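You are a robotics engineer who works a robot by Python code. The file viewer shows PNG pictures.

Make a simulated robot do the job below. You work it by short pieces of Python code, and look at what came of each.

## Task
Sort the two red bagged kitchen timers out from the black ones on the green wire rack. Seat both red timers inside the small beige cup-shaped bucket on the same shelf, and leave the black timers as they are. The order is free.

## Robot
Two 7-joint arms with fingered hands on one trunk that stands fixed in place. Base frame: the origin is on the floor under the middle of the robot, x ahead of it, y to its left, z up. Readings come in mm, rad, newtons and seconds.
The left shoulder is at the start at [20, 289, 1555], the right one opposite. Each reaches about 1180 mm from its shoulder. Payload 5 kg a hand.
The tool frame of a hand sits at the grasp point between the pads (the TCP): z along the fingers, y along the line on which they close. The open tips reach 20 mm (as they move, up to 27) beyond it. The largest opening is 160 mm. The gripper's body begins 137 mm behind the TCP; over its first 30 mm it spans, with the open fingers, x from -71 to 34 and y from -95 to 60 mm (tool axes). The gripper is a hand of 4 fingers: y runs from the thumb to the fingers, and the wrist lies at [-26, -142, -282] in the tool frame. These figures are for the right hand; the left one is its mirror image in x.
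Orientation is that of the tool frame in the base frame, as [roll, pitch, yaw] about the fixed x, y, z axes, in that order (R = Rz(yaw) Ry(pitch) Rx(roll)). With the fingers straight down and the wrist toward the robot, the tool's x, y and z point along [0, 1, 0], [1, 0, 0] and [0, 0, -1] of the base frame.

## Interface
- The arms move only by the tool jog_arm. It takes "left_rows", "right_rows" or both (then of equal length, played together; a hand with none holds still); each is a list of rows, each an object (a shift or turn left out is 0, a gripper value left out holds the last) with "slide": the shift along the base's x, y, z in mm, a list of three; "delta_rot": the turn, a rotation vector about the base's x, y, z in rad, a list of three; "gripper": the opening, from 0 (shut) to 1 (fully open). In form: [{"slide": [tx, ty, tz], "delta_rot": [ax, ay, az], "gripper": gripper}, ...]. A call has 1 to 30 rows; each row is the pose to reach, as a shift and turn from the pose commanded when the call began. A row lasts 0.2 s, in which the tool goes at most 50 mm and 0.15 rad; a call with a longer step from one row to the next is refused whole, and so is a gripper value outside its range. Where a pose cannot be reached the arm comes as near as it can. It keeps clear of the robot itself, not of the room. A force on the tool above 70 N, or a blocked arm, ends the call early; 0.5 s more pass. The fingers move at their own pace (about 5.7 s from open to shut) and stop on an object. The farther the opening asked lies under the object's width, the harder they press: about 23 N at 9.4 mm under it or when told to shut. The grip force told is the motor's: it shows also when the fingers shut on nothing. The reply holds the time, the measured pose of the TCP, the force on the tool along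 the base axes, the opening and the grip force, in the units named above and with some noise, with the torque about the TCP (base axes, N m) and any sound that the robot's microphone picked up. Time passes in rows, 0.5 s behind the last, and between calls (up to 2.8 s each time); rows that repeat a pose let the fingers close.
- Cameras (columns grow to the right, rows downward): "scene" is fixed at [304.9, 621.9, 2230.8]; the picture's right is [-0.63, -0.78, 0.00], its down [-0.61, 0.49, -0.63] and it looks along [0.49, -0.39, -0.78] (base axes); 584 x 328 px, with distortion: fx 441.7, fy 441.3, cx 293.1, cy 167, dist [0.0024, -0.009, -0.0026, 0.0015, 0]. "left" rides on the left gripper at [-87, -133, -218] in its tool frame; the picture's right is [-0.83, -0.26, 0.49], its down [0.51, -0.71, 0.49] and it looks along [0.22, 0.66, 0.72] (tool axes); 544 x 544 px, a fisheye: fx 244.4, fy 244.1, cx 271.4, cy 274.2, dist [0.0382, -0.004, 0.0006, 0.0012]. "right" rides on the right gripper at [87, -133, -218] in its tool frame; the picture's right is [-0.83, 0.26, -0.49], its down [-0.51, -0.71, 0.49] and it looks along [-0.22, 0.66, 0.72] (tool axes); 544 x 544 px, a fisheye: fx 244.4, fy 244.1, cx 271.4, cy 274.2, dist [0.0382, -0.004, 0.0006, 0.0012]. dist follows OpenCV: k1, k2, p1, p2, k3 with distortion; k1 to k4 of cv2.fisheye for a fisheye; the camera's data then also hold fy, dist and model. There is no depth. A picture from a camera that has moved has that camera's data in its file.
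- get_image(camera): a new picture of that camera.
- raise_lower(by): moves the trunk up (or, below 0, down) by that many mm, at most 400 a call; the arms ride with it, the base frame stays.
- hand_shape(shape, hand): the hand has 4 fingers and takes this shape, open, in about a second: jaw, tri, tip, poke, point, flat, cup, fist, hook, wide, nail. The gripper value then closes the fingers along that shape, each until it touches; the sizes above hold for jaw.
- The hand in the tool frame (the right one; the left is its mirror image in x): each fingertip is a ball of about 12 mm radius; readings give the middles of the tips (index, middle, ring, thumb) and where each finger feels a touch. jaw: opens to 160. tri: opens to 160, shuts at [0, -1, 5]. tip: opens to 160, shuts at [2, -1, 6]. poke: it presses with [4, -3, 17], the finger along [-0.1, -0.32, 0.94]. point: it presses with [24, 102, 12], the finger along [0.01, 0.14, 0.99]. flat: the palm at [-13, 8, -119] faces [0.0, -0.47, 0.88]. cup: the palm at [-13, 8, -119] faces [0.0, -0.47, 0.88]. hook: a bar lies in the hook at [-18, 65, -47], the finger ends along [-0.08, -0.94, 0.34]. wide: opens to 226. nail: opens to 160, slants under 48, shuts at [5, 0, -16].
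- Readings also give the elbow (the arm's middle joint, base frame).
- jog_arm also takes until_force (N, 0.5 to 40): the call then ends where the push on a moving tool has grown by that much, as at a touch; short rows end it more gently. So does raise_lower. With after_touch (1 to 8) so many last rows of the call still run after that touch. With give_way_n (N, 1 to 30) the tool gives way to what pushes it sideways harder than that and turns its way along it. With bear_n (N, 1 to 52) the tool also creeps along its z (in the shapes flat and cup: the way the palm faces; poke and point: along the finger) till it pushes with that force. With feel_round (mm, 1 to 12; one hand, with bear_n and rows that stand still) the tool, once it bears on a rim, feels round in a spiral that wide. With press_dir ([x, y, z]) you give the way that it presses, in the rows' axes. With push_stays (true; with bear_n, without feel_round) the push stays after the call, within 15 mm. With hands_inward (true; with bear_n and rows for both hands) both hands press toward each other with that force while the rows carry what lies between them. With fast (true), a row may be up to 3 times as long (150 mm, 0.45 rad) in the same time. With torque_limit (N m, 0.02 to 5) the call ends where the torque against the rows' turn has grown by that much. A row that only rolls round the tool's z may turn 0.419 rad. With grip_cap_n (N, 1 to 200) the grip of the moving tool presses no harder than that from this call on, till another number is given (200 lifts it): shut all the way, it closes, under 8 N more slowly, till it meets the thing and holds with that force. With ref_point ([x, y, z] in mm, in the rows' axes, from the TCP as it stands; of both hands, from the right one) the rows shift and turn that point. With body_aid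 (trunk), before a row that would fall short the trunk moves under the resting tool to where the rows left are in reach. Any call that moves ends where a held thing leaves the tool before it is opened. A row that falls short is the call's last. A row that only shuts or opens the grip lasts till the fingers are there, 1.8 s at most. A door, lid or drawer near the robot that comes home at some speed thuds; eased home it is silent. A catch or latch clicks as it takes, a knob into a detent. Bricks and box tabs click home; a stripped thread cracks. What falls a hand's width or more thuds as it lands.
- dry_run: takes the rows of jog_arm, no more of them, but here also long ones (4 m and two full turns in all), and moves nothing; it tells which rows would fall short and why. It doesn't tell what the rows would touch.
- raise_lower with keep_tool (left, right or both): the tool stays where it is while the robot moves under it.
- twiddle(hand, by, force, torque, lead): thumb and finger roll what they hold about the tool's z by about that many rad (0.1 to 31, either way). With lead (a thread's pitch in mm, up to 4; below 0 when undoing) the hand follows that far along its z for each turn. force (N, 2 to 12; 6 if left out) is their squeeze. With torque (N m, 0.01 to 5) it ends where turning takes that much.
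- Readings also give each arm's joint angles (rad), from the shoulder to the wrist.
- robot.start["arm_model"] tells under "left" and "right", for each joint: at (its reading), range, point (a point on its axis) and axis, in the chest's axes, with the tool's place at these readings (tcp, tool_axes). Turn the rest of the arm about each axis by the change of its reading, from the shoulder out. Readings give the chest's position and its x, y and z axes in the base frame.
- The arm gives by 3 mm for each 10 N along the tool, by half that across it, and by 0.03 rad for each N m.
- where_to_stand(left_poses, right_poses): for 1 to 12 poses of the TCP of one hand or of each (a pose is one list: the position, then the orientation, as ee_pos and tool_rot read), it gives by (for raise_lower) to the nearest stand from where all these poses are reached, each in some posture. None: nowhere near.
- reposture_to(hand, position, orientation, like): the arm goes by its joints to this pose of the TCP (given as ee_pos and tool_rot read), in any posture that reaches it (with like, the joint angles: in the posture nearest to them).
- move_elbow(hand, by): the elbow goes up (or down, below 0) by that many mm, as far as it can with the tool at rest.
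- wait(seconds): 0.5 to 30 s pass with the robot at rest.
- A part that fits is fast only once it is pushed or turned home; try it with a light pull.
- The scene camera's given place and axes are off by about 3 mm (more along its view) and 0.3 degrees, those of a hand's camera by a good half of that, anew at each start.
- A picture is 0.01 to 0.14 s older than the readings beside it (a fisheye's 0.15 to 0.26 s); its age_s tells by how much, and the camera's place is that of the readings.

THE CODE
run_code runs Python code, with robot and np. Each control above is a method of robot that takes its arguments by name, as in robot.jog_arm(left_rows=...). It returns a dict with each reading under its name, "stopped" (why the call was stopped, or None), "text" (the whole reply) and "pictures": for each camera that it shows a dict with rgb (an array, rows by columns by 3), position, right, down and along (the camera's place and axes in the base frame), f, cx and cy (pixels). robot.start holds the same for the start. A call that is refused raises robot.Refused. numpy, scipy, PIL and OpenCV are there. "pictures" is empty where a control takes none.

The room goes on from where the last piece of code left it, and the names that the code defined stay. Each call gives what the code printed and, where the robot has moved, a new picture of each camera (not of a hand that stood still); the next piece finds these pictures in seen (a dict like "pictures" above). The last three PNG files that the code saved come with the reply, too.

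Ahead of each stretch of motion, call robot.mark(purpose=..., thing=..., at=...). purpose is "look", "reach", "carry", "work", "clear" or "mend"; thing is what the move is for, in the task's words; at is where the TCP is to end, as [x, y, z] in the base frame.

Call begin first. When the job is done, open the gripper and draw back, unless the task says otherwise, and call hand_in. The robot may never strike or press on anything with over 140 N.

Request:
begin()

```text
The code runs in /workdir/runs/start0.
time: 0.0
left_ee_pos: [532.2, 640.0, 1668.3]
left_tool_rot: [3.142, 0.001, 1.572]
left_wrist_force: [-0.4, 0.0, -0.5]
left_torque: [0.02, 0.04, -0.01]
left_finger_gap: 159.4
left_finger_force: 0.1
left_shape: jaw
left_fingertips: [[-10.5, 91.1, 4.9], [19.0, 91.5, 6.3], [48.4, 92.9, 0.2], [0.1, -93.5, 2.9]]
left_joint angles: [2.578, -0.131, -1.374, 1.585, -1.925, 1.426, 1.747]
left_elbow: [262.1, 266.4, 1929.3]
right_ee_pos: [601.0, 26.1, 1651.0]
right_tool_rot: [-3.14, 0.001, 1.571]
right_wrist_force: [-1.3, -0.6, -0.1]
right_torque: [-0.01, 0.02, 0.02]
right_finger_gap: 159.5
right_finger_force: 0.0
right_shape: jaw
right_fingertips: [[11.3, 90.9, 5.1], [-19.3, 92.1, 5.8], [-48.2, 93.3, 0.0], [0.0, -94.0, 2.7]]
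right_joint angles: [2.541, 0.283, 1.264, 1.637, 1.869, 1.346, -1.868]
right_elbow: [276.2, -381.8, 1912.5]
trunk travel left (down, up): [-557.0, 133.0]
chest position: [9.4, 2.5, 1553.6]
chest axes: [[1.0, 0.0, -0.0064], [0.0, 1.0, -0.0023], [0.0064, 0.0023, 1.0]]
at 0 s; pictures: scene, right, left
```

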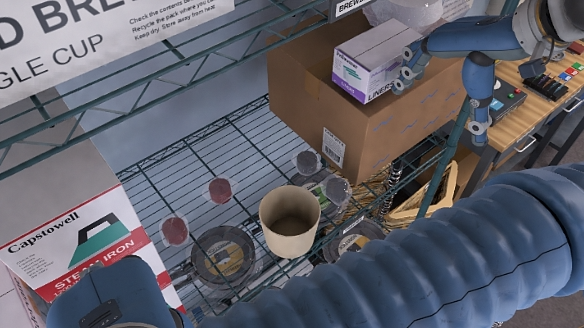

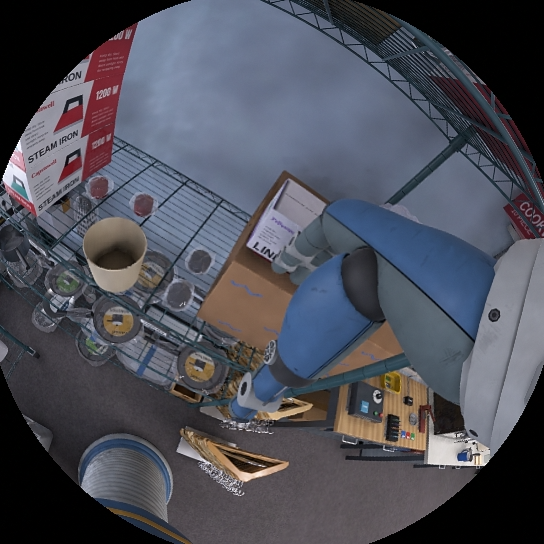

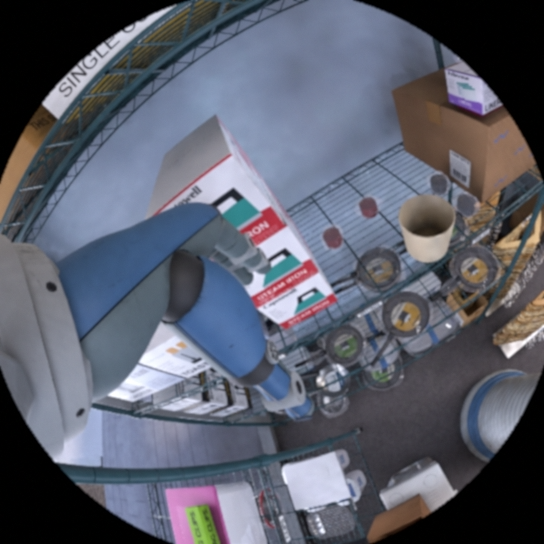

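```python
import numpy as np, cv2
from PIL import Image
st=robot.start
print(st.keys())
for k,v in st['pictures'].items():
    print(k,{a:(b if a!='rgb' else b.shape) for a,b in v.items()})
    im=Image.fromarray(v['rgb']); im.resize((im.width*3,im.height*3),Image.LANCZOS).save(f'{k}0.png')
print(st['arm_model'])
```

```text
dict_keys(['stopped', 'text', 'time', 'left_ee_pos', 'left_tool_rot', 'left_wrist_force', 'left_torque', 'left_finger_gap', 'left_finger_force', 'left_shape', 'left_fingertips', 'left_joint angles', 'left_elbow', 'right_ee_pos', 'right_tool_rot', 'right_wrist_force', 'right_torque', 'right_finger_gap', 'right_finger_force', 'right_shape', 'right_fingertips', 'right_joint angles', 'right_elbow', 'trunk travel left (down, up)', 'chest position', 'chest axes', 'pictures', 'arm_model'])
scene {'position': array([ 304.9,  621.9, 2230.8]), 'right': array([-0.6279, -0.7783,  0.    ]), 'down': array([-0.6068,  0.4895, -0.6262]), 'along': array([ 0.4874, -0.3932, -0.7796]), 'f': 441.7, 'cx': 293.1, 'cy': 167.0, 'fy': 441.3, 'dist': array([ 0.0024, -0.009 , -0.0026,  0.0015,  0.    ]), 'model': 'radial', 'age_s': 0.109, 'rgb': (328, 584, 3)}
right {'position': array([ 469.3,  112.1, 1867.8]), 'right': array([ 0.2598, -0.8338,  0.4871]), 'down': array([-0.708 , -0.5074, -0.4911]), 'along': array([ 0.6566, -0.2173, -0.7223]), 'f': 244.4, 'cx': 271.4, 'cy': 274.2, 'fy': 244.1, 'dist': array([ 0.0382, -0.004 ,  0.0006,  0.0012]), 'model': 'fisheye', 'age_s': 0.184, 'rgb': (544, 544, 3)}
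left {'position': array([ 400.2,  553.9, 1887.8]), 'right': array([-0.259 , -0.8347, -0.4859]), 'down': array([-0.7099,  0.5056, -0.4902]), 'along': array([ 0.6549,  0.218 , -0.7236]), 'f': 244.4, 'cx': 271.4, 'cy': 274.2, 'fy': 244.1, 'dist': array([ 0.0382, -0.004 ,  0.0006,  0.0012]), 'model': 'fisheye', 'age_s': 0.224, 'rgb': (544, 544, 3)}
{'left': {'at': [2.57855, -0.13073, -1.3741, 1.58476, -1.92562, 1.42611, 1.74742], 'range': [[-1.15192, 2.96706], [-0.40143, 2.56563], [-2.56563, 2.56563], [0.03491, 2.51327], [-2.86234, 2.86234], [-2.00713, 2.00713], [-3.00197, 3.00197]], 'point': [[10.0, 204.6, 1.5], [10.0, 285.4, 1.7], [80.3, 267.7, 114.6], [252.4, 259.9, 378.2], [300.5, 384.5, 406.8], [364.0, 657.9, 405.7], [397.6, 658.1, 362.2]], 'axis': [[0.0, -1.0, -0.0023], [-0.849, -0.0012, 0.5284], [-0.5239, 0.1324, -0.8415], [-0.8192, 0.1924, 0.5403], [-0.2261, -0.9741, 0.0041], [-0.7788, 0.1782, -0.6014], [-0.6116, -0.0027, 0.7912]], 'slides': [False, False, False, False, False, False, False], 'tcp': [509.9, 632.5, 125.4], 'tool_axes': [[0.0004, 1.0, 0.0037], [0.9999, -0.0004, 0.0122], [0.0123, 0.0037, -0.9999]]}, 'right': {'at': [2.5405, 0.28292, 1.26397, 1.63694, 1.8689, 1.34495, -1.86715], 'range': [[-1.15192, 2.96706], [-0.40143, 2.56563], [-2.56563, 2.56563], [0.03491, 2.51327], [-2.86234, 2.86234], [-2.00713, 2.00713], [-3.00197, 3.00197]], 'point': [[10.0, -211.9, 0.5], [10.0, -292.7, 0.3], [82.2, -330.4, 106.9], [264.4, -386.6, 357.6], [331.9, -271.2, 385.3], [433.7, -9.6, 385.5], [467.4, -9.4, 342.0]], 'axis': [[0.0, -1.0, -0.0023], [0.8284, 0.0013, -0.5602], [0.5379, -0.281, 0.7948], [-0.7424, 0.2886, 0.6045], [0.3629, 0.9318, 0.0007], [-0.7564, 0.295, -0.5838], [0.6117, 0.0027, -0.7911]], 'slides': [False, False, False, False, False, False, False], 'tcp': [579.7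, 17.8, 105.4], 'tool_axes': [[0.0007, 1.0, 0.004], [0.9999, -0.0008, 0.0124], [0.0124, 0.004, -0.9999]]}}
at 0 s; pictures: scene0.png, right0.png, left0.png
```

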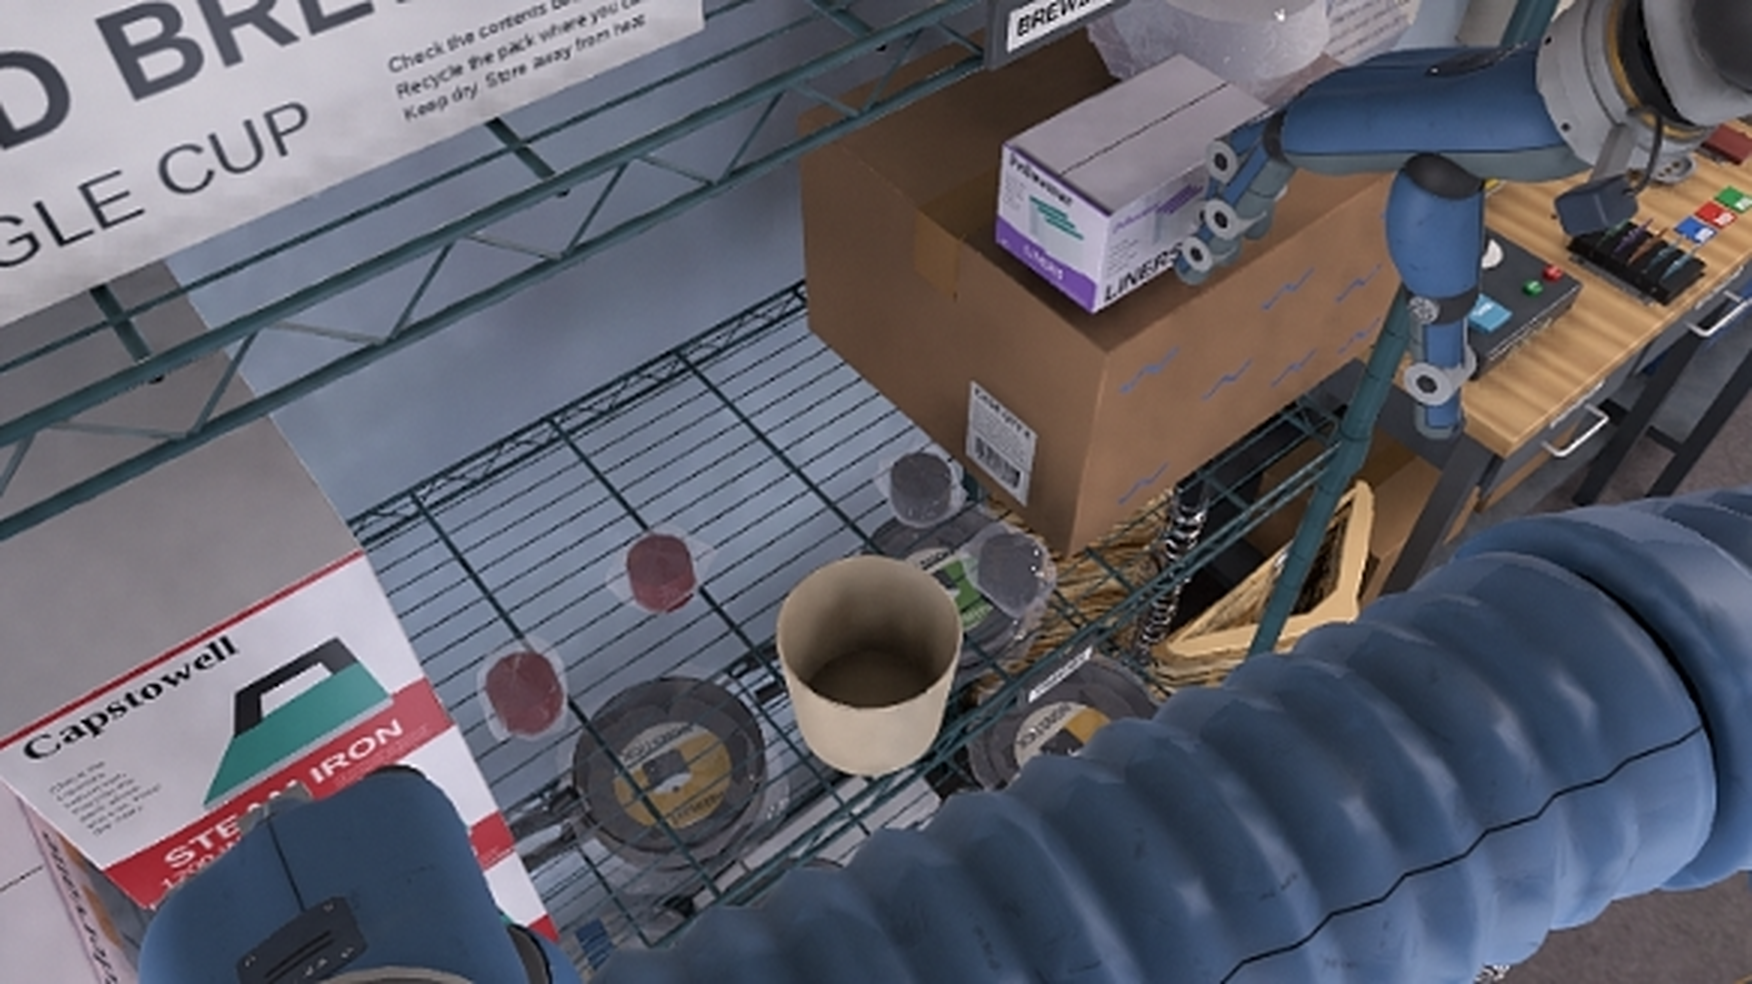

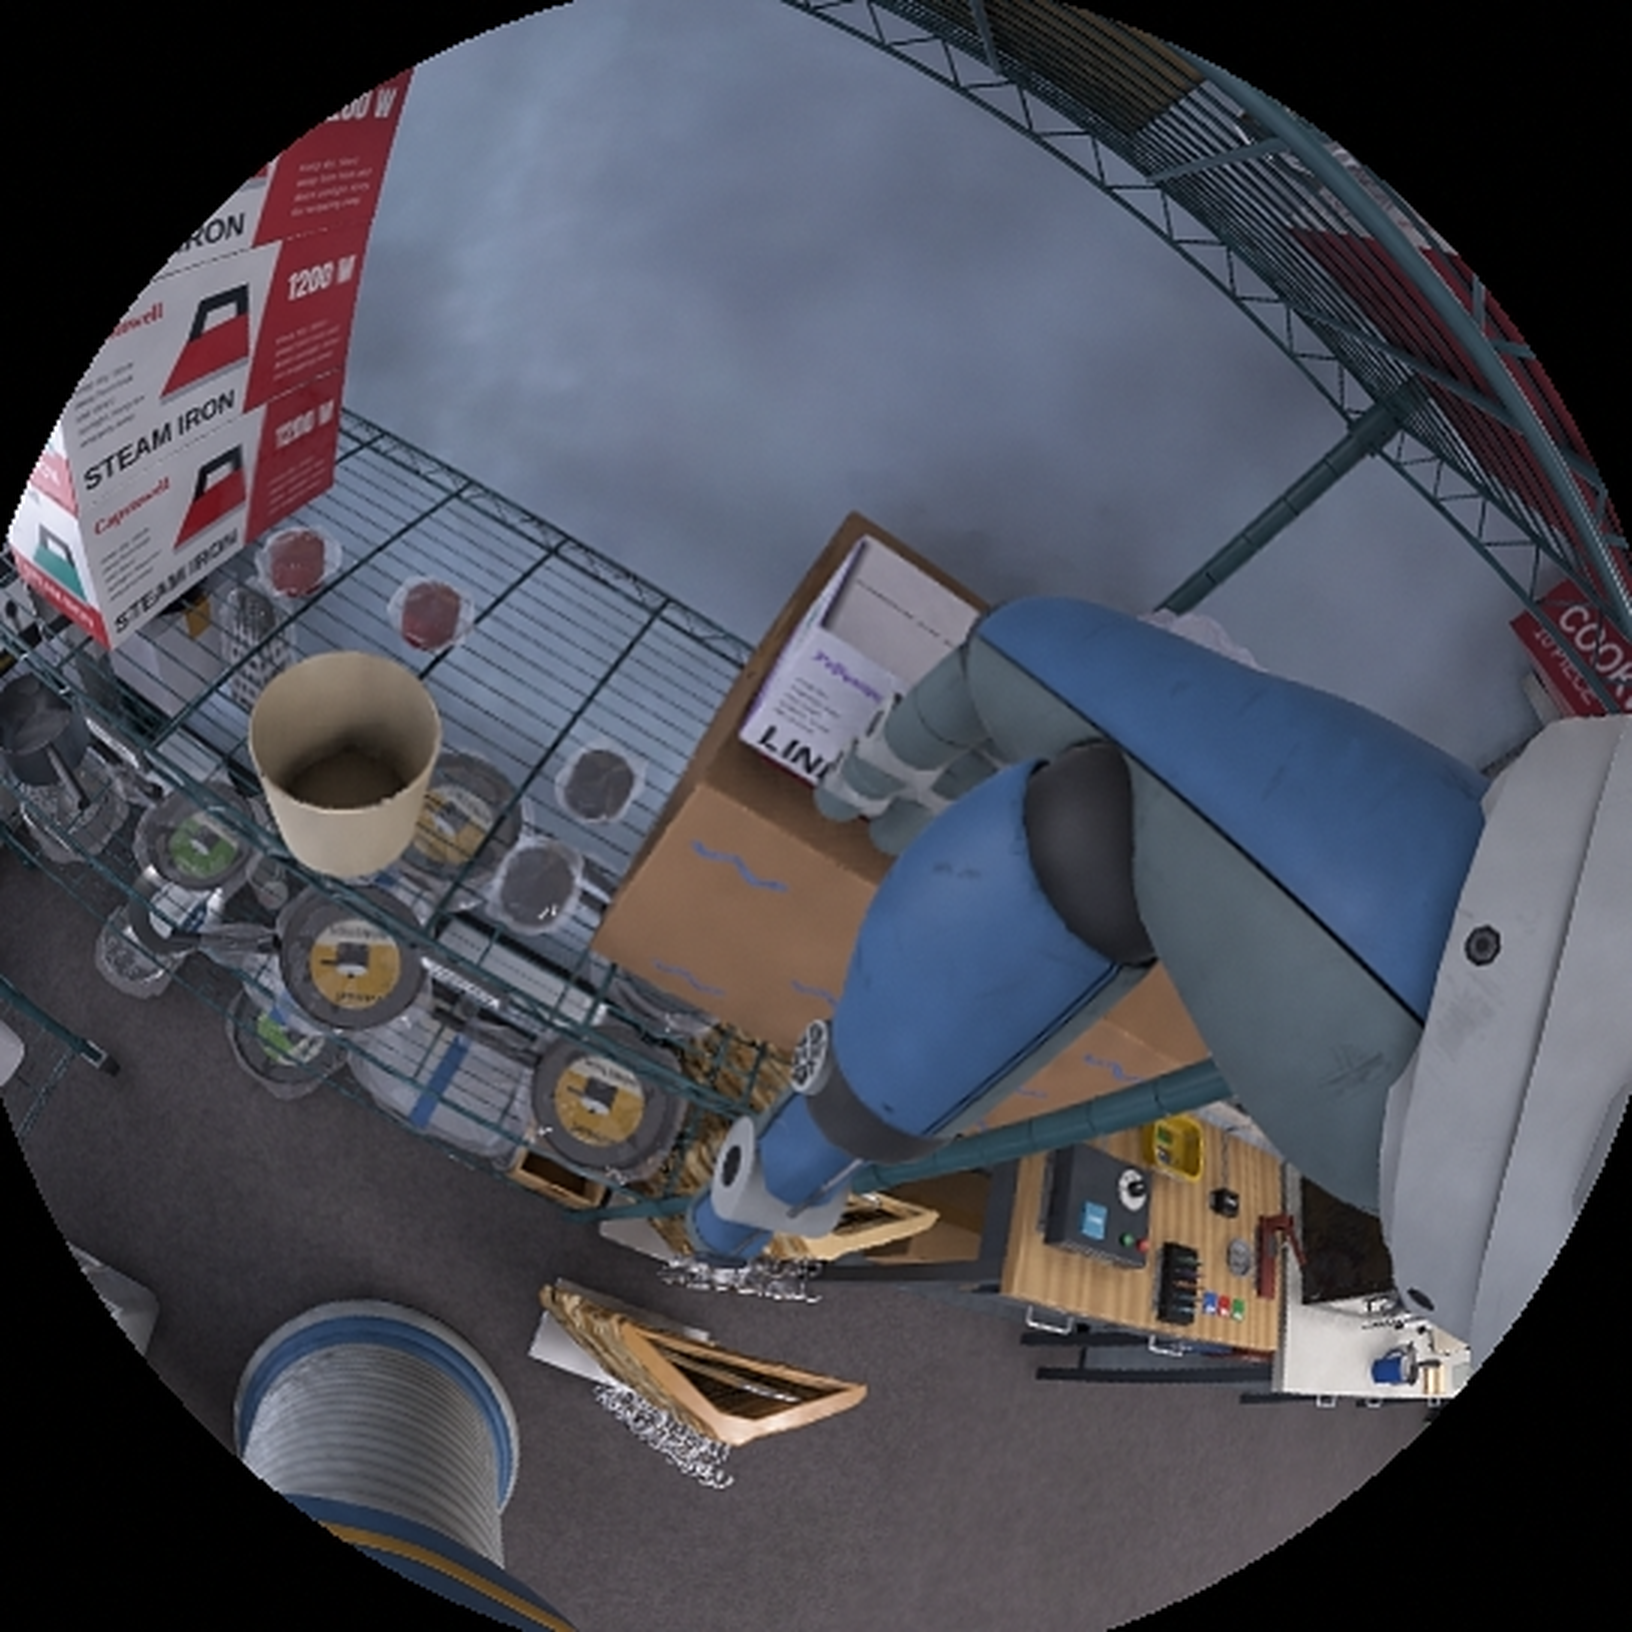

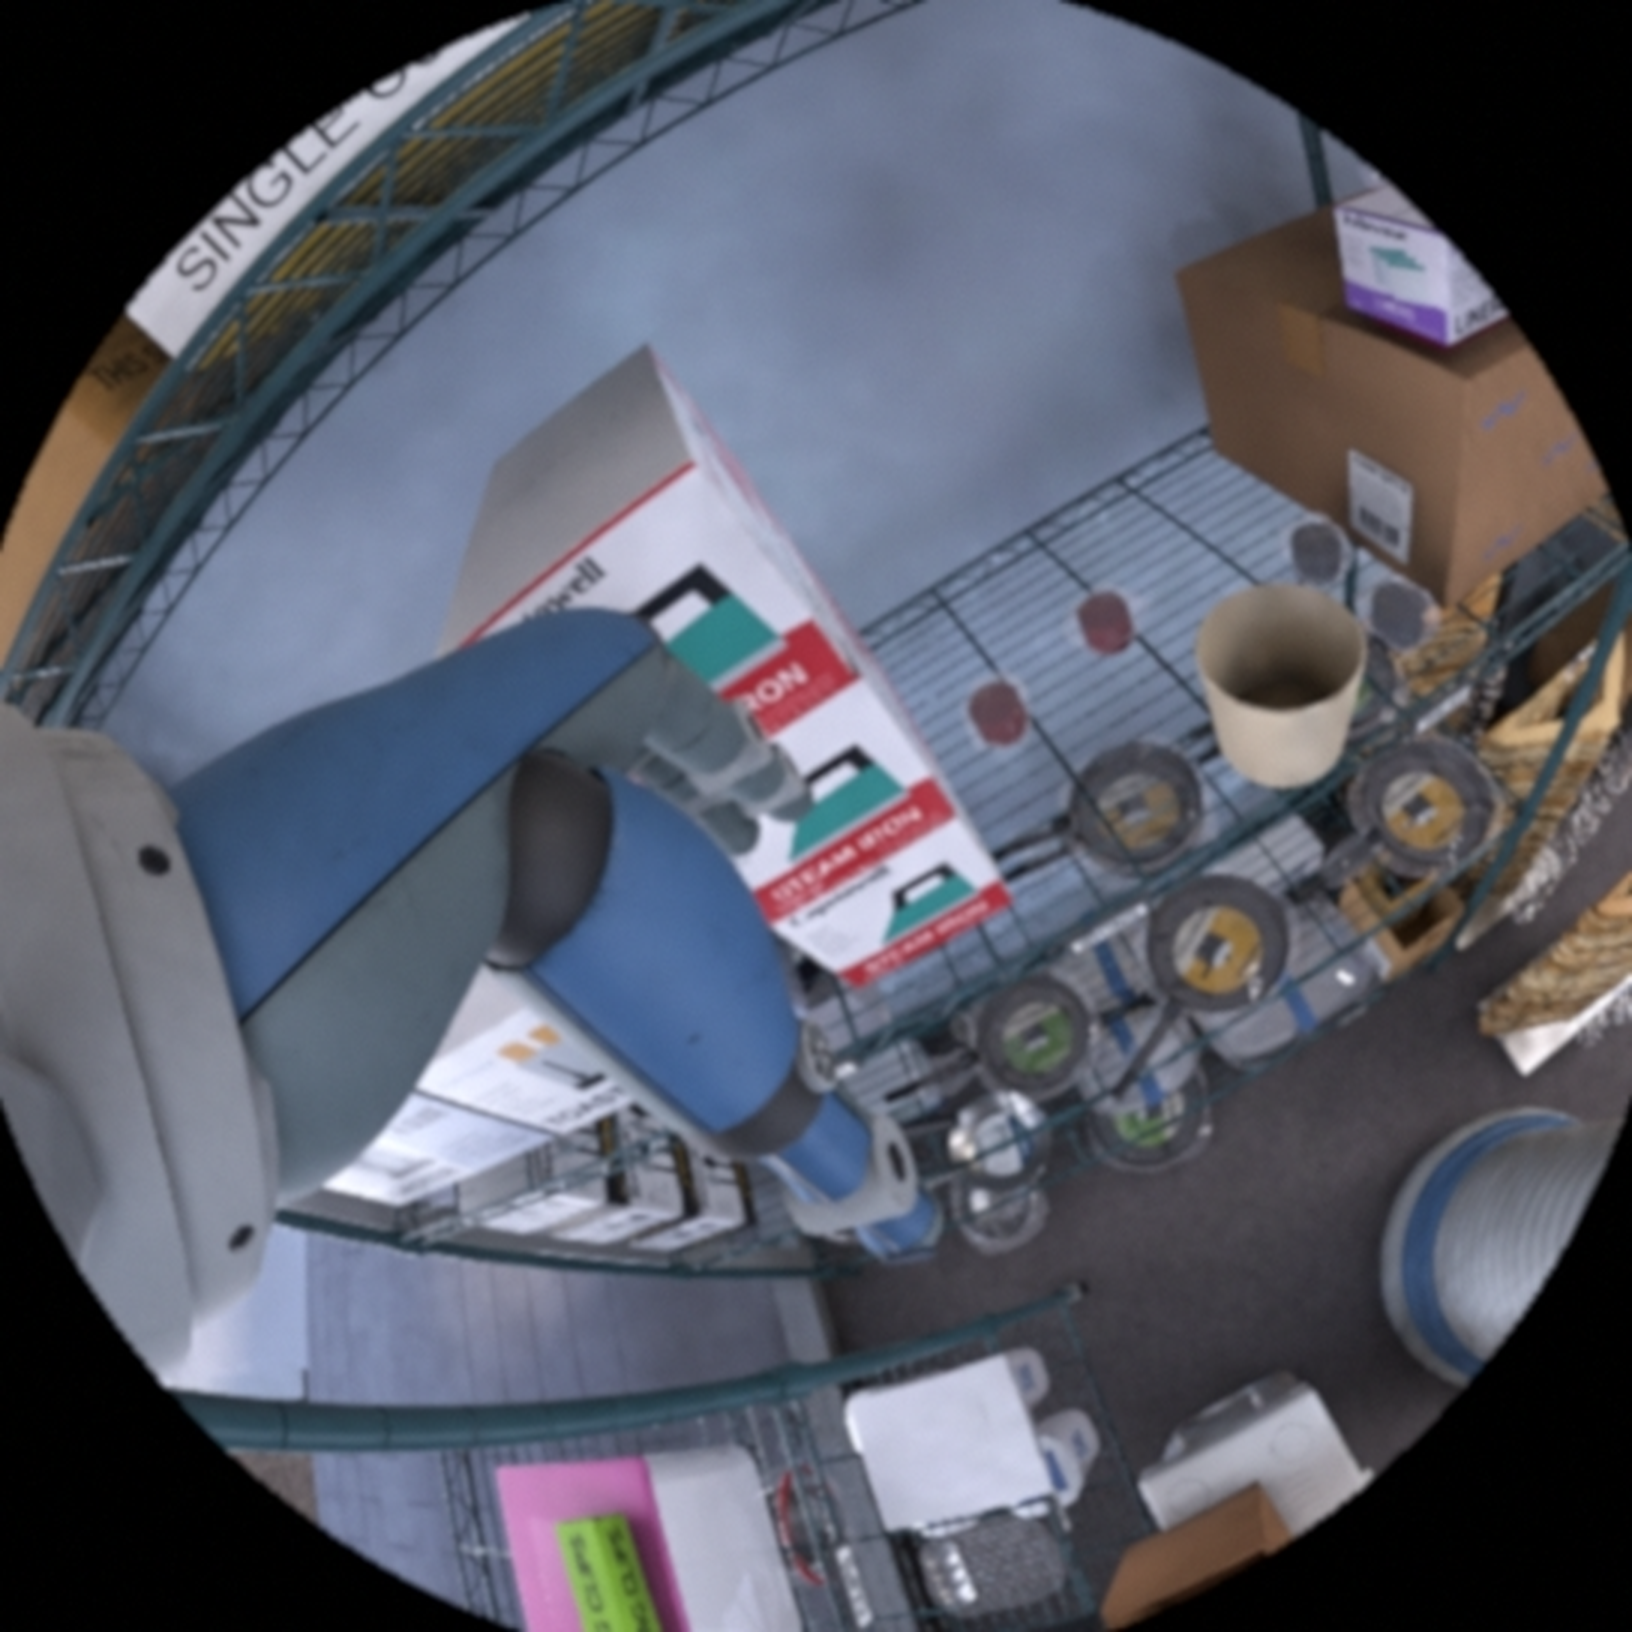

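```python
from scipy.spatial.transform import Rotation as Rot
from scipy.optimize import least_squares
def Kof(c): return np.array([[c['f'],0,c['cx']],[0,c['fy'],c['cy']],[0,0,1.]])
def Rof(c): return np.array([c['right'],c['down'],c['along']])
def ray(c,uv):
    p=np.array(uv,float).reshape(1,1,2)
    if c['model']=='fisheye':
        x=(uv[0]-c['cx'])/c['f']; y=(uv[1]-c['cy'])/c['fy']; td=np.hypot(x,y); t=td; k=c['dist']
        for _ in range(20):
            t=t-(t*(1+k[0]*t**2+k[1]*t**4+k[2]*t**6+k[3]*t**8)-td)/(1+3*k[0]*t**2+5*k[1]*t**4+7*k[2]*t**6+9*k[3]*t**8)
        d=np.array([x/td*np.sin(t),y/td*np.sin(t),np.cos(t)])
    else:
        q=cv2.undistortPoints(p,Kof(c),np.array(c['dist'])).ravel(); d=np.array([q[0],q[1],1.])
    d=Rof(c).T@d
    return d/np.linalg.norm(d)
def proj(c,P):
    P=np.atleast_2d(np.array(P,float)); q=(P-c['position'])@Rof(c).T; k=c['dist']
    if c['model']=='fisheye':
        r=np.hypot(q[:,0],q[:,1])+1e-9; t=np.arctan2(r,q[:,2]); td=t*(1+k[0]*t**2+k[1]*t**4+k[2]*t**6+k[3]*t**8)
        x=q[:,0]/r*td; y=q[:,1]/r*td
    else:
        a=q[:,0]/q[:,2]; b=q[:,1]/q[:,2]; r2=a*a+b*b; s=1+k[0]*r2+k[1]*r2**2+k[4]*r2**3
        x=a*s+2*k[2]*a*b+k[3]*(r2+2*a*a); y=b*s+k[2]*(r2+2*b*b)+2*k[3]*a*b
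    return np.c_[x*c['f']+c['cx'],y*c['fy']+c['cy']]
def tri(obs):
    A=np.zeros((3,3));b=np.zeros(3)
    for c,uv in obs:
        d=ray(c,uv);M=np.eye(3)-np.outer(d,d);A+=M;b+=M@c['position']
    P=np.linalg.solve(A,b)
    return P.round(1),[ (proj(c,P)[0]-uv).round(1) for c,uv in obs]
def onz(c,uv,z):
    d=ray(c,uv);return c['position']+d*(z-c['position'][2])/d[2]
S,R0,L0=[st['pictures'][k] for k in('scene','right','left')]
def u3(x,y): return np.array([(x+.5)/3-.5,(y+.5)/3-.5])
pts={'redA':[(S,u3(524,692)),(R0,u3(298,563)),(L0,u3(998,713))],
'redB':[(S,u3(660,572)),(R0,u3(431,615)),(L0,u3(1105,623))],
'blk1':[(S,u3(920,487)),(R0,u3(600,785)),(L0,u3(1316,553))],
'blk2':[(S,u3(1008,573)),(R0,u3(538,886)),(L0,u3(1398,615))],
'rim':[(S,u3(870,633)),(R0,u3(344,730)),(L0,u3(1281,648))],
'box top front-left':[(S,u3(1108,350)),(R0,u3(697,783)),(L0,u3(1465,380))],
'box bottom front-left':[(S,u3(1068,558)),(R0,u3(592,947)),(L0,u3(1447,607))],
'box top back-left':[(S,u3(800,118)),(R0,u3(853,511)),(L0,u3(1176,273))],
'iron bottom front-right':[(R0,u3(108,650)),(L0,u3(1012,905))],
'iron top front-right':[(S,u3(360,551)),(L0,u3(695,464))],
'liner top fl':[(S,u3(1111,216)),(R0,u3(818,627)),(L0,u3(1450,232))],
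}
for k,o in pts.items(): print(k,*tri(o))
def crop(c,u0,v0,u1,v1,s,name):
    im=Image.fromarray(c['rgb']).crop((u0,v0,u1,v1)); im.resize((im.width*s,im.height*s),Image.BICUBIC).save(name)
crop(S,140,135,370,275,7,'a.png'); crop(R0,60,160,230,320,8,'b.png')
```

```text
redA [ 870.1  506.9 1366.8] [array([ 1.1, -0.6]), array([ 0.3, -0.4]), array([-0.6,  0.9])]
redB [ 899.   367.3 1367.5] [array([ 0.8, -0.4]), array([ 0.1, -0.1]), array([-0.6,  0.5])]
blk1 [ 835.7  148.8 1367.5] [array([ 0.6, -0.1]), array([-0. , -0.1]), array([-0.4,  0.2])]
blk2 [ 725.4  148.2 1366.4] [array([ 0.9, -1.2]), array([-0.4, -0. ]), array([-0.6,  0.8])]
rim [ 704.3  307.1 1452.2] [array([ 0.7, -0.2]), array([ 0.1, -0.4]), array([-0.4,  0.5])]
box top front-left [ 713.5   91.9 1583.9] [array([-0.3,  1.1]), array([ 1.4, -1.7]), array([0.8, 0.4])]
box bottom front-left [ 712.5   90.3 1350.3] [array([ 1.2, -1. ]), array([-0.3, -0.5]), array([-0.6,  0.9])]
box top back-left [1064.2   92.1 1582.5] [array([ 0.5, -0.2]), array([-0.2,  0.2]), array([-0.5, -0. ])]
iron bottom front-right [ 695.3  580.8 1350.6] [array([ 0.1, -0.1]), array([0.1, 0.2])]
iron top front-right [ 702.8  582.3 1782.3] [array([ 0.7, -0.7]), array([-0.6,  0.8])]
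liner top fl [ 731.6   87.4 1688.8] [array([1.1, 0. ]), array([ 0.2, -0.8]), array([-0.6,  0.5])]
at 0 s; pictures: a.png, b.png
```

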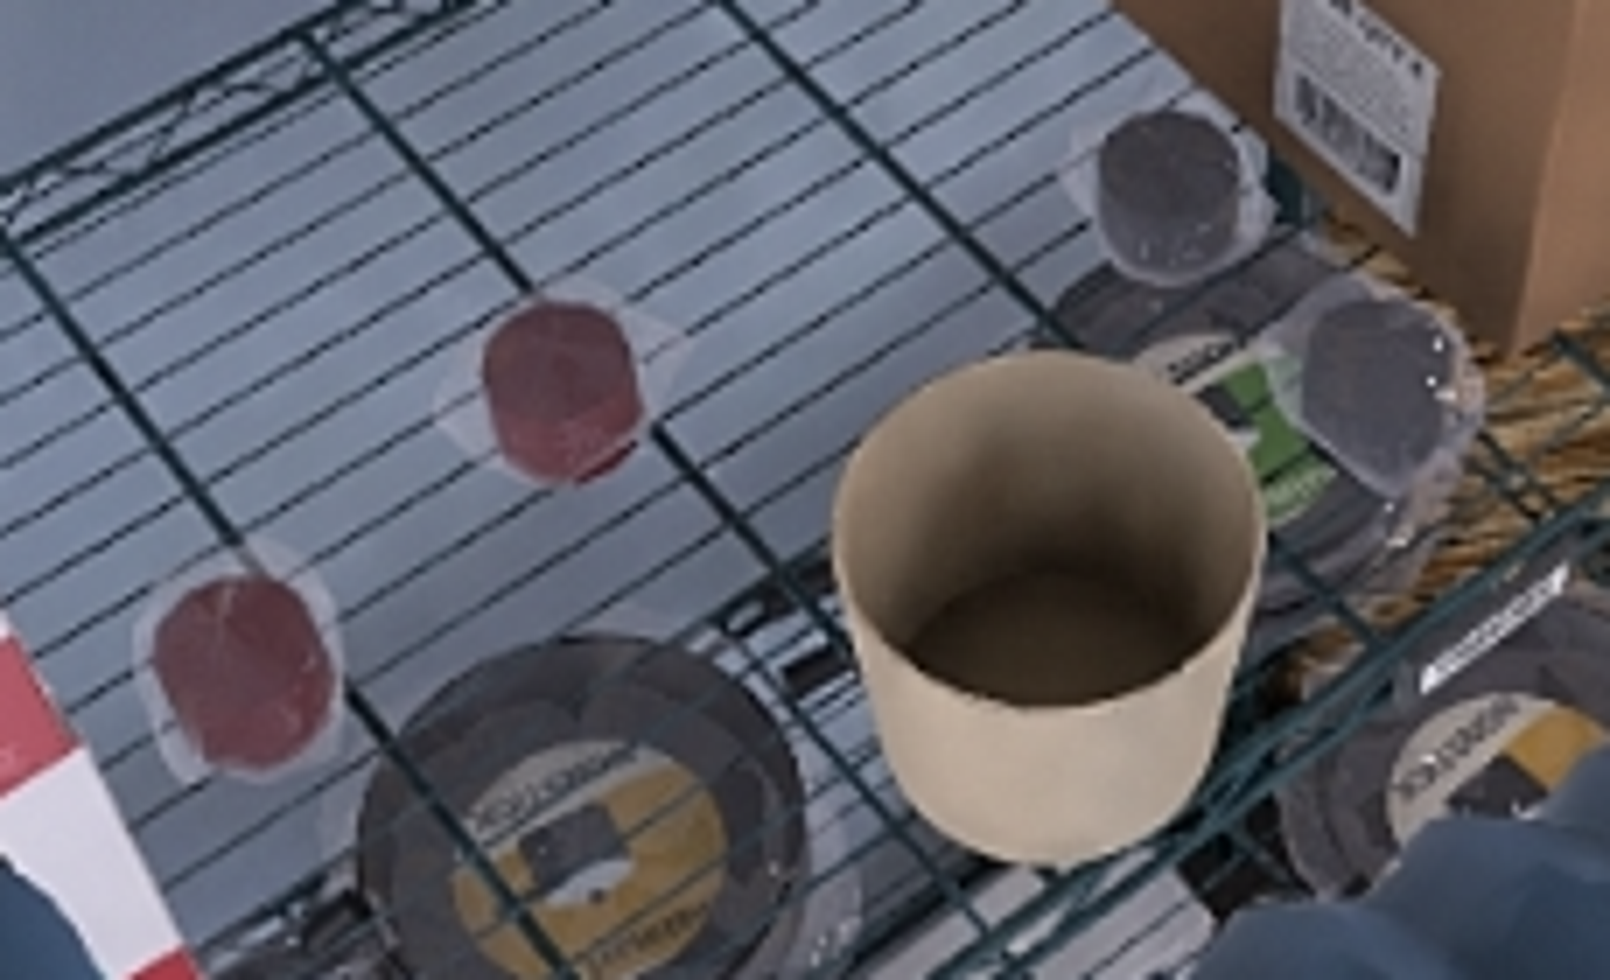

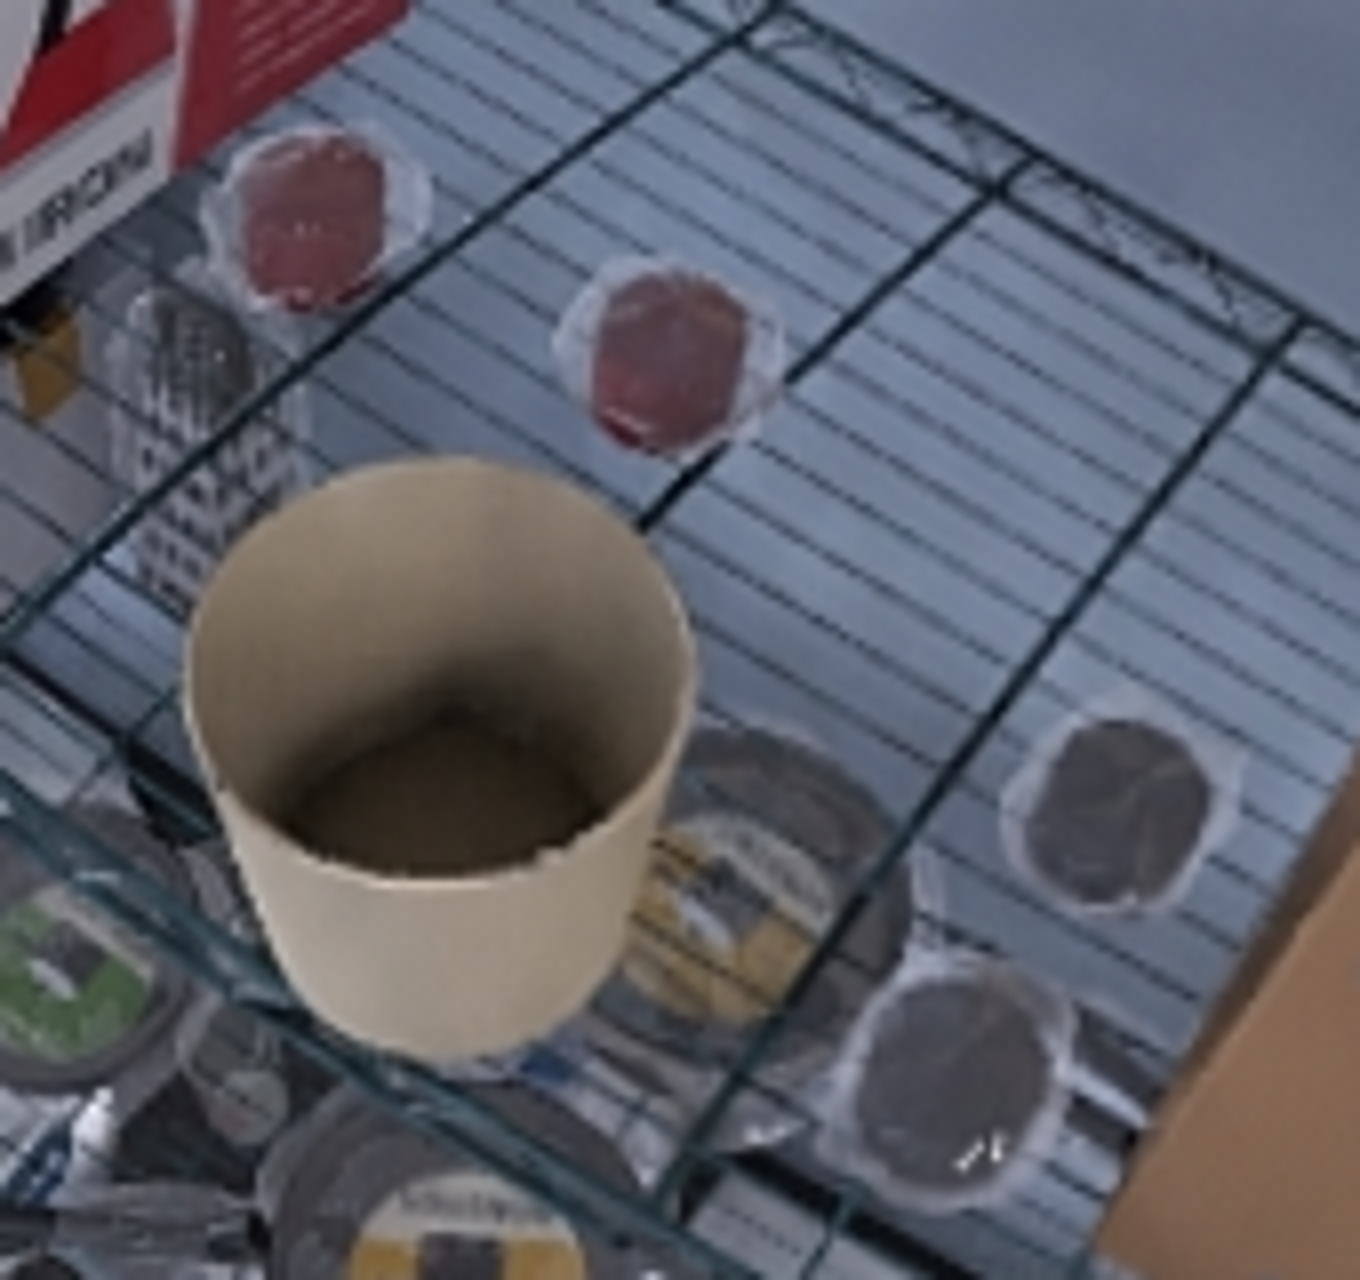

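```python
def avg(cam,n=6):
    ims=[robot.get_image(camera=cam) for _ in range(n)]
    cs=[i['pictures'][cam] for i in ims]
    c=dict(cs[-1]); c['rgb']=np.mean([x['rgb'].astype(float) for x in cs],0).round().astype(np.uint8)
    for k in('position','right','down','along'): c[k]=np.mean([x[k] for x in cs],0)
    return c
S=avg('scene',3);R0=avg('right',3);L0=avg('left',3)
def xz(c,uv):
    d=ray(c,uv); return np.degrees(np.arctan2(d[2],d[0]))
for n,c,l in [('S top',S,[(0,432),(480,215),(940,12)]),('S low',S,[(0,530),(400,340),(700,190),(970,62)]),
 ('R backlow',R0,[(800,8),(1100,185),(1350,420),(1540,650)]),('R front',R0,[(1210,70),(1340,200),(1480,380),(1610,600)]),
 ('L backlow',L0,[(900,8),(640,105),(400,280),(200,500),(100,700)]),('L',L0,[(540,15),(330,195),(180,365),(60,540)])]:
    print(n,[round(xz(c,u3(*p)),2) for p in l],c['position'])
def virt(c,look,up,fov,n=1200):
    look=np.array(look,float);look/=np.linalg.norm(look);r=np.cross(look,up);r/=np.linalg.norm(r);d=np.cross(look,r)
    f=n/2/np.tan(np.radians(fov/2));u,v=np.meshgrid(np.arange(n),np.arange(n))
    P=c['position']+100*(look+((u.ravel()-n/2)/f)[:,None]*r+((v.ravel()-n/2)/f)[:,None]*d)
    q=proj(c,P).reshape(n,n,2).astype(np.float32)
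    im=cv2.remap(c['rgb'],q[...,0],q[...,1],cv2.INTER_CUBIC)
    return dict(position=c['position'],right=r,down=d,along=look,f=f,fy=f,cx=n/2,cy=n/2,dist=np.zeros(5),model='radial',rgb=im)
VL=virt(L0,[1,0,-.2],[0,0,1],100);VR=virt(R0,[1,-.5,-.2],[0,0,1],100)
Image.fromarray(VL['rgb']).save('a.png');Image.fromarray(VR['rgb']).save('b.png')
```

```text
S top [np.float64(-38.55), np.float64(-38.55), np.float64(-38.76)] [ 304.9  621.9 2230.8]
S low [np.float64(-41.64), np.float64(-41.7), np.float64(-41.46), np.float64(-41.52)] [ 304.9  621.9 2230.8]
R backlow [np.float64(4.64), np.float64(4.76), np.float64(4.82), np.float64(7.08)] [ 469.3  112.1 1867.8]
R front [np.float64(15.81), np.float64(15.28), np.float64(14.88), np.float64(15.27)] [ 469.3  112.1 1867.8]
L backlow [np.float64(2.54), np.float64(4.89), np.float64(5.47), np.float64(5.81), np.float64(3.69)] [ 400.2  553.9 1887.8]
L [np.float64(13.9), np.float64(13.42), np.float64(13.57), np.float64(14.3)] [ 400.2  553.9 1887.8]
at 0 s; pictures: a.png, b.png
```

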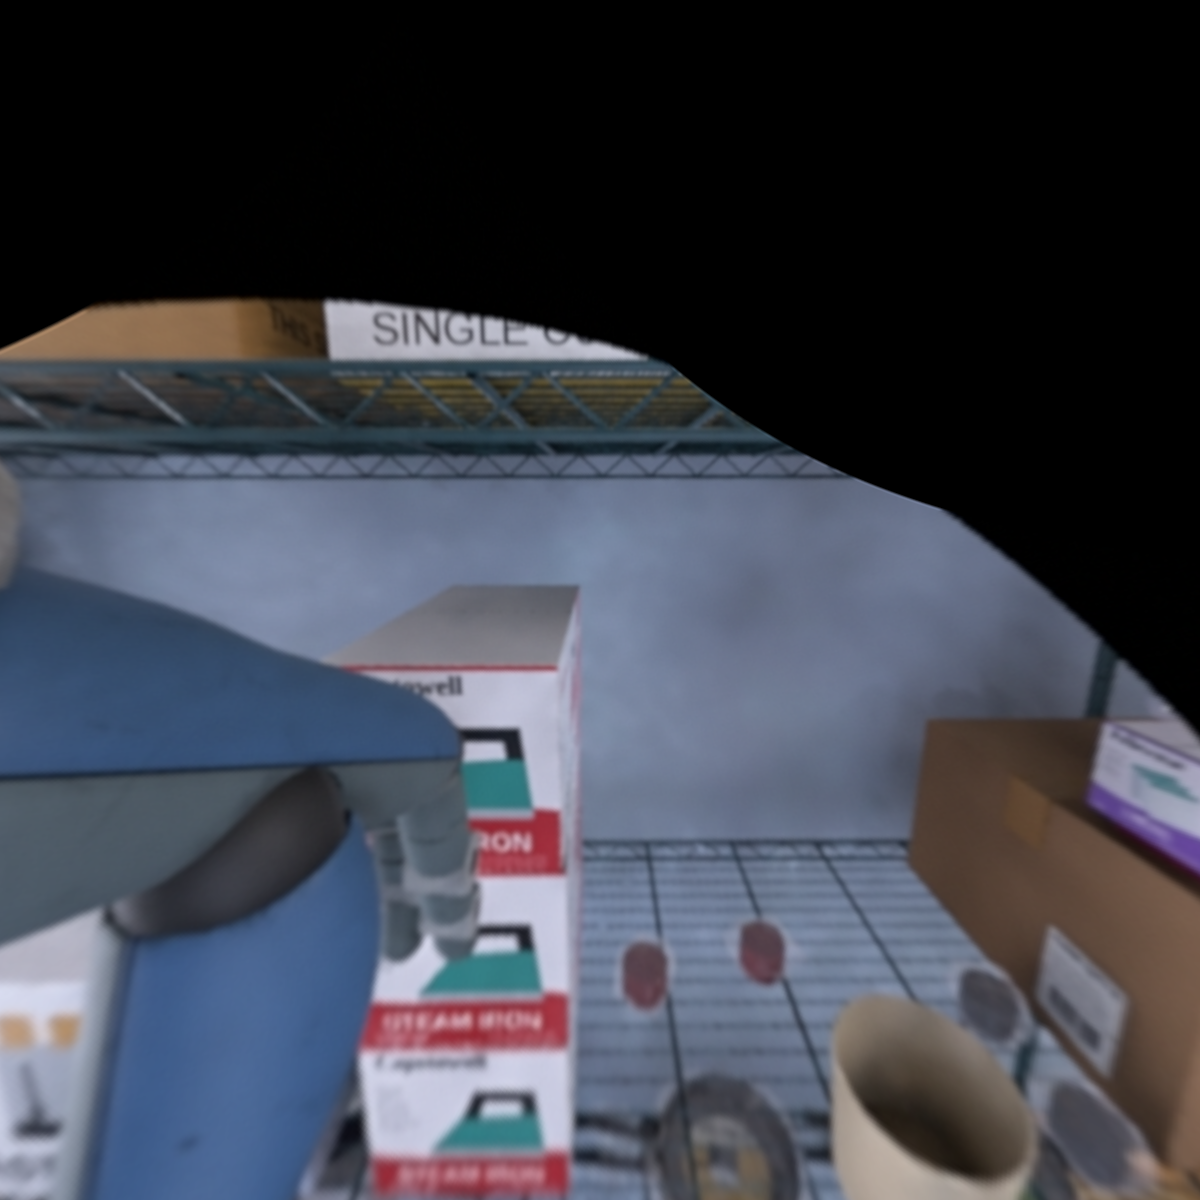

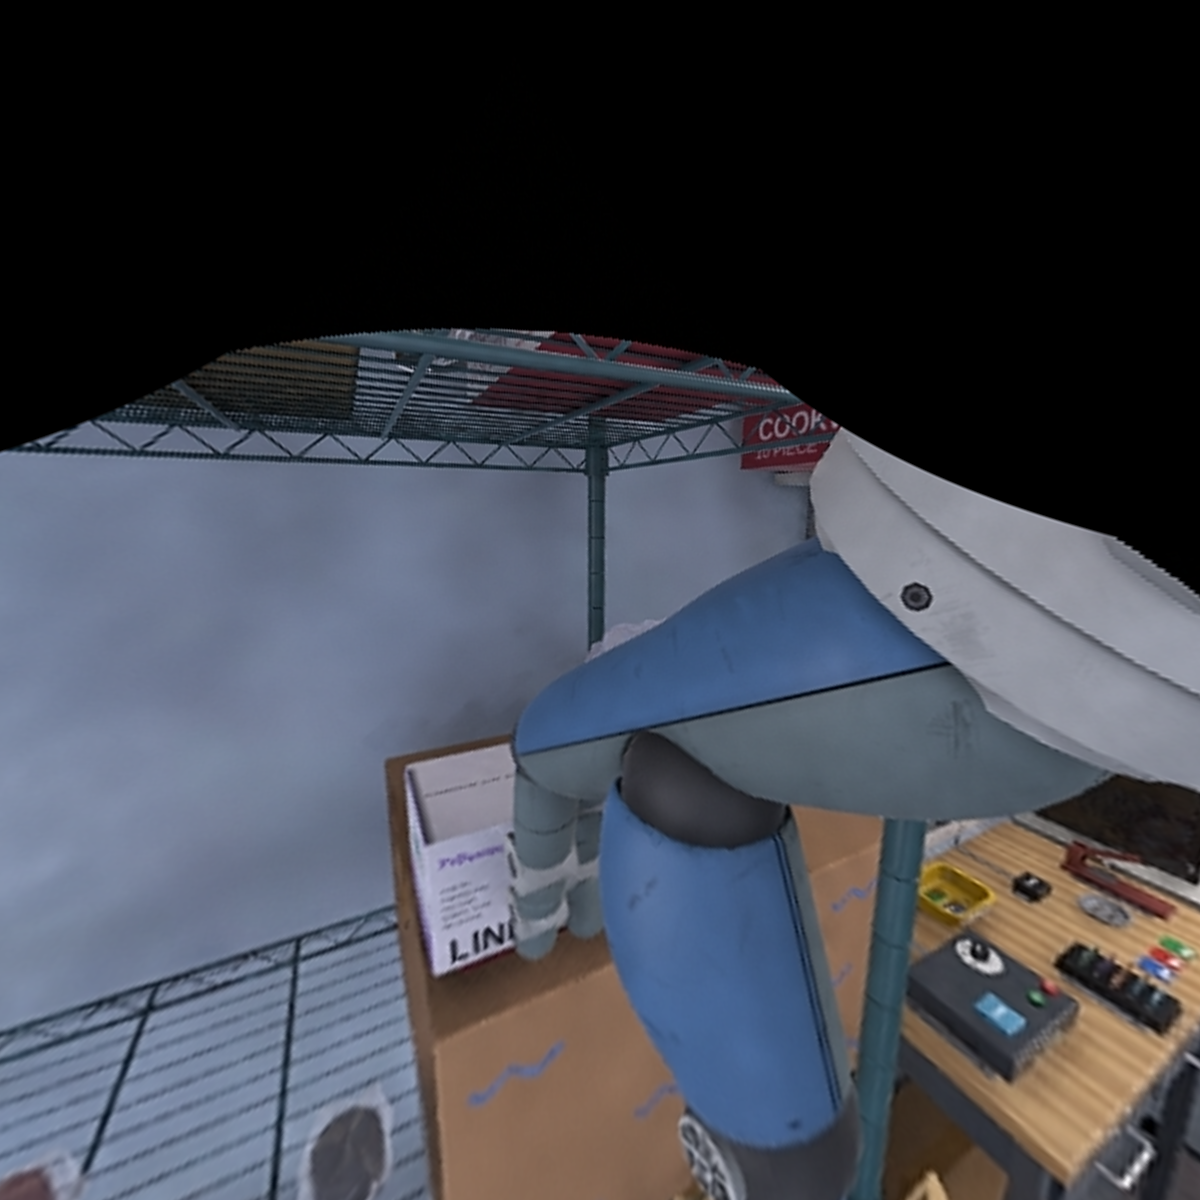

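```python
def circ(c,r,z,n=72):
    t=np.linspace(0,2*np.pi,n); return np.c_[c[0]+r*np.cos(t),c[1]+r*np.sin(t),np.full(n,z)]
def over(c,box,s,curves,name=None,pts=None):
    u0,v0,u1,v1=box
    im=np.array(Image.fromarray(c['rgb']).crop(box).resize(((u1-u0)*s,(v1-v0)*s),Image.BICUBIC))
    for cv in curves:
        q=(proj(c,cv)-[u0,v0]+.5)*s-.5
        cv2.polylines(im,[(q*16).round().astype(np.int32)],False,(0,255,0),1,cv2.LINE_AA,4)
    if pts is not None:
        for q in (proj(c,pts)-[u0,v0]+.5)*s-.5: cv2.circle(im,tuple(int(v) for v in q.round()),4,(255,255,0),-1)
    if name: Image.fromarray(im).save(name)
    return im
def uc(x,y,u0,v0,s): return np.array([(x+.5)/s-.5+u0,(y+.5)/s-.5+v0])
sS=lambda x,y:uc(x,y,140,135,7); sR=lambda x,y:uc(x,y,60,160,8)
rimS=[(833,540),(870,440),(950,375),(1050,350),(1150,375),(1230,440),(1268,530),(1235,620),(1150,688),(1050,710),(950,690),(870,630)]
rimR=[(186,670),(225,570),(320,490),(440,455),(560,480),(650,550),(696,660),(660,770),(570,855),(440,890),(310,865),(220,785)]
botS=[(900,780),(960,840),(1050,867),(1130,848),(1190,790)]
botR=[(300,965),(360,1030),(450,1060),(540,1030),(600,960)]
def fitc(P):
    P=np.array(P)[:,:2]; A=np.c_[2*P,np.ones(len(P))]; x=np.linalg.lstsq(A,(P**2).sum(1),rcond=None)[0]
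    return x[:2].round(1),round(np.sqrt(x[2]+x[0]**2+x[1]**2),1)
for z in (1450,1454,1458): print(z,fitc([onz(S,sS(*p),z) for p in rimS]),fitc([onz(R0,sR(*p),z) for p in rimR]))
print([np.hypot(*(onz(S,sS(*p),1350)[:2]-[704,308])).round(1) for p in botS],[np.hypot(*(onz(R0,sR(*p),1350)[:2]-[704,308])).round(1) for p in botR])
cs=[circ((705,308),64,1453),circ((705,308),54,1350)]+[circ(p,27,z) for p in[(870,507),(899,367.3)] for z in(1350,1384)]
over(S,(140,135,370,275),7,cs,'a.png');over(R0,(60,160,230,320),8,cs,'b.png')
Rr=Rot.from_euler('xyz',st['right_tool_rot']).as_matrix()
tips=np.array(st['right_fingertips'])@Rr.T+st['right_ee_pos']
over(S,(380,0,584,160),7,[],'c.png',tips);
```

```text
1450 (array([708.4, 306. ]), np.float64(64.2)) (array([707.6, 308.7]), np.float64(65.0))
1454 (array([706.4, 307.6]), np.float64(63.8)) (array([705.3, 306.8]), np.float64(64.4))
1458 (array([704.3, 309.3]), np.float64(63.5)) (array([703. , 304.9]), np.float64(63.7))
[np.float64(56.6), np.float64(57.1), np.float64(58.0), np.float64(56.5), np.float64(52.9)] [np.float64(49.6), np.float64(53.3), np.float64(57.5), np.float64(56.2), np.float64(53.2)]
at 0 s; pictures: a.png, b.png, c.png
```

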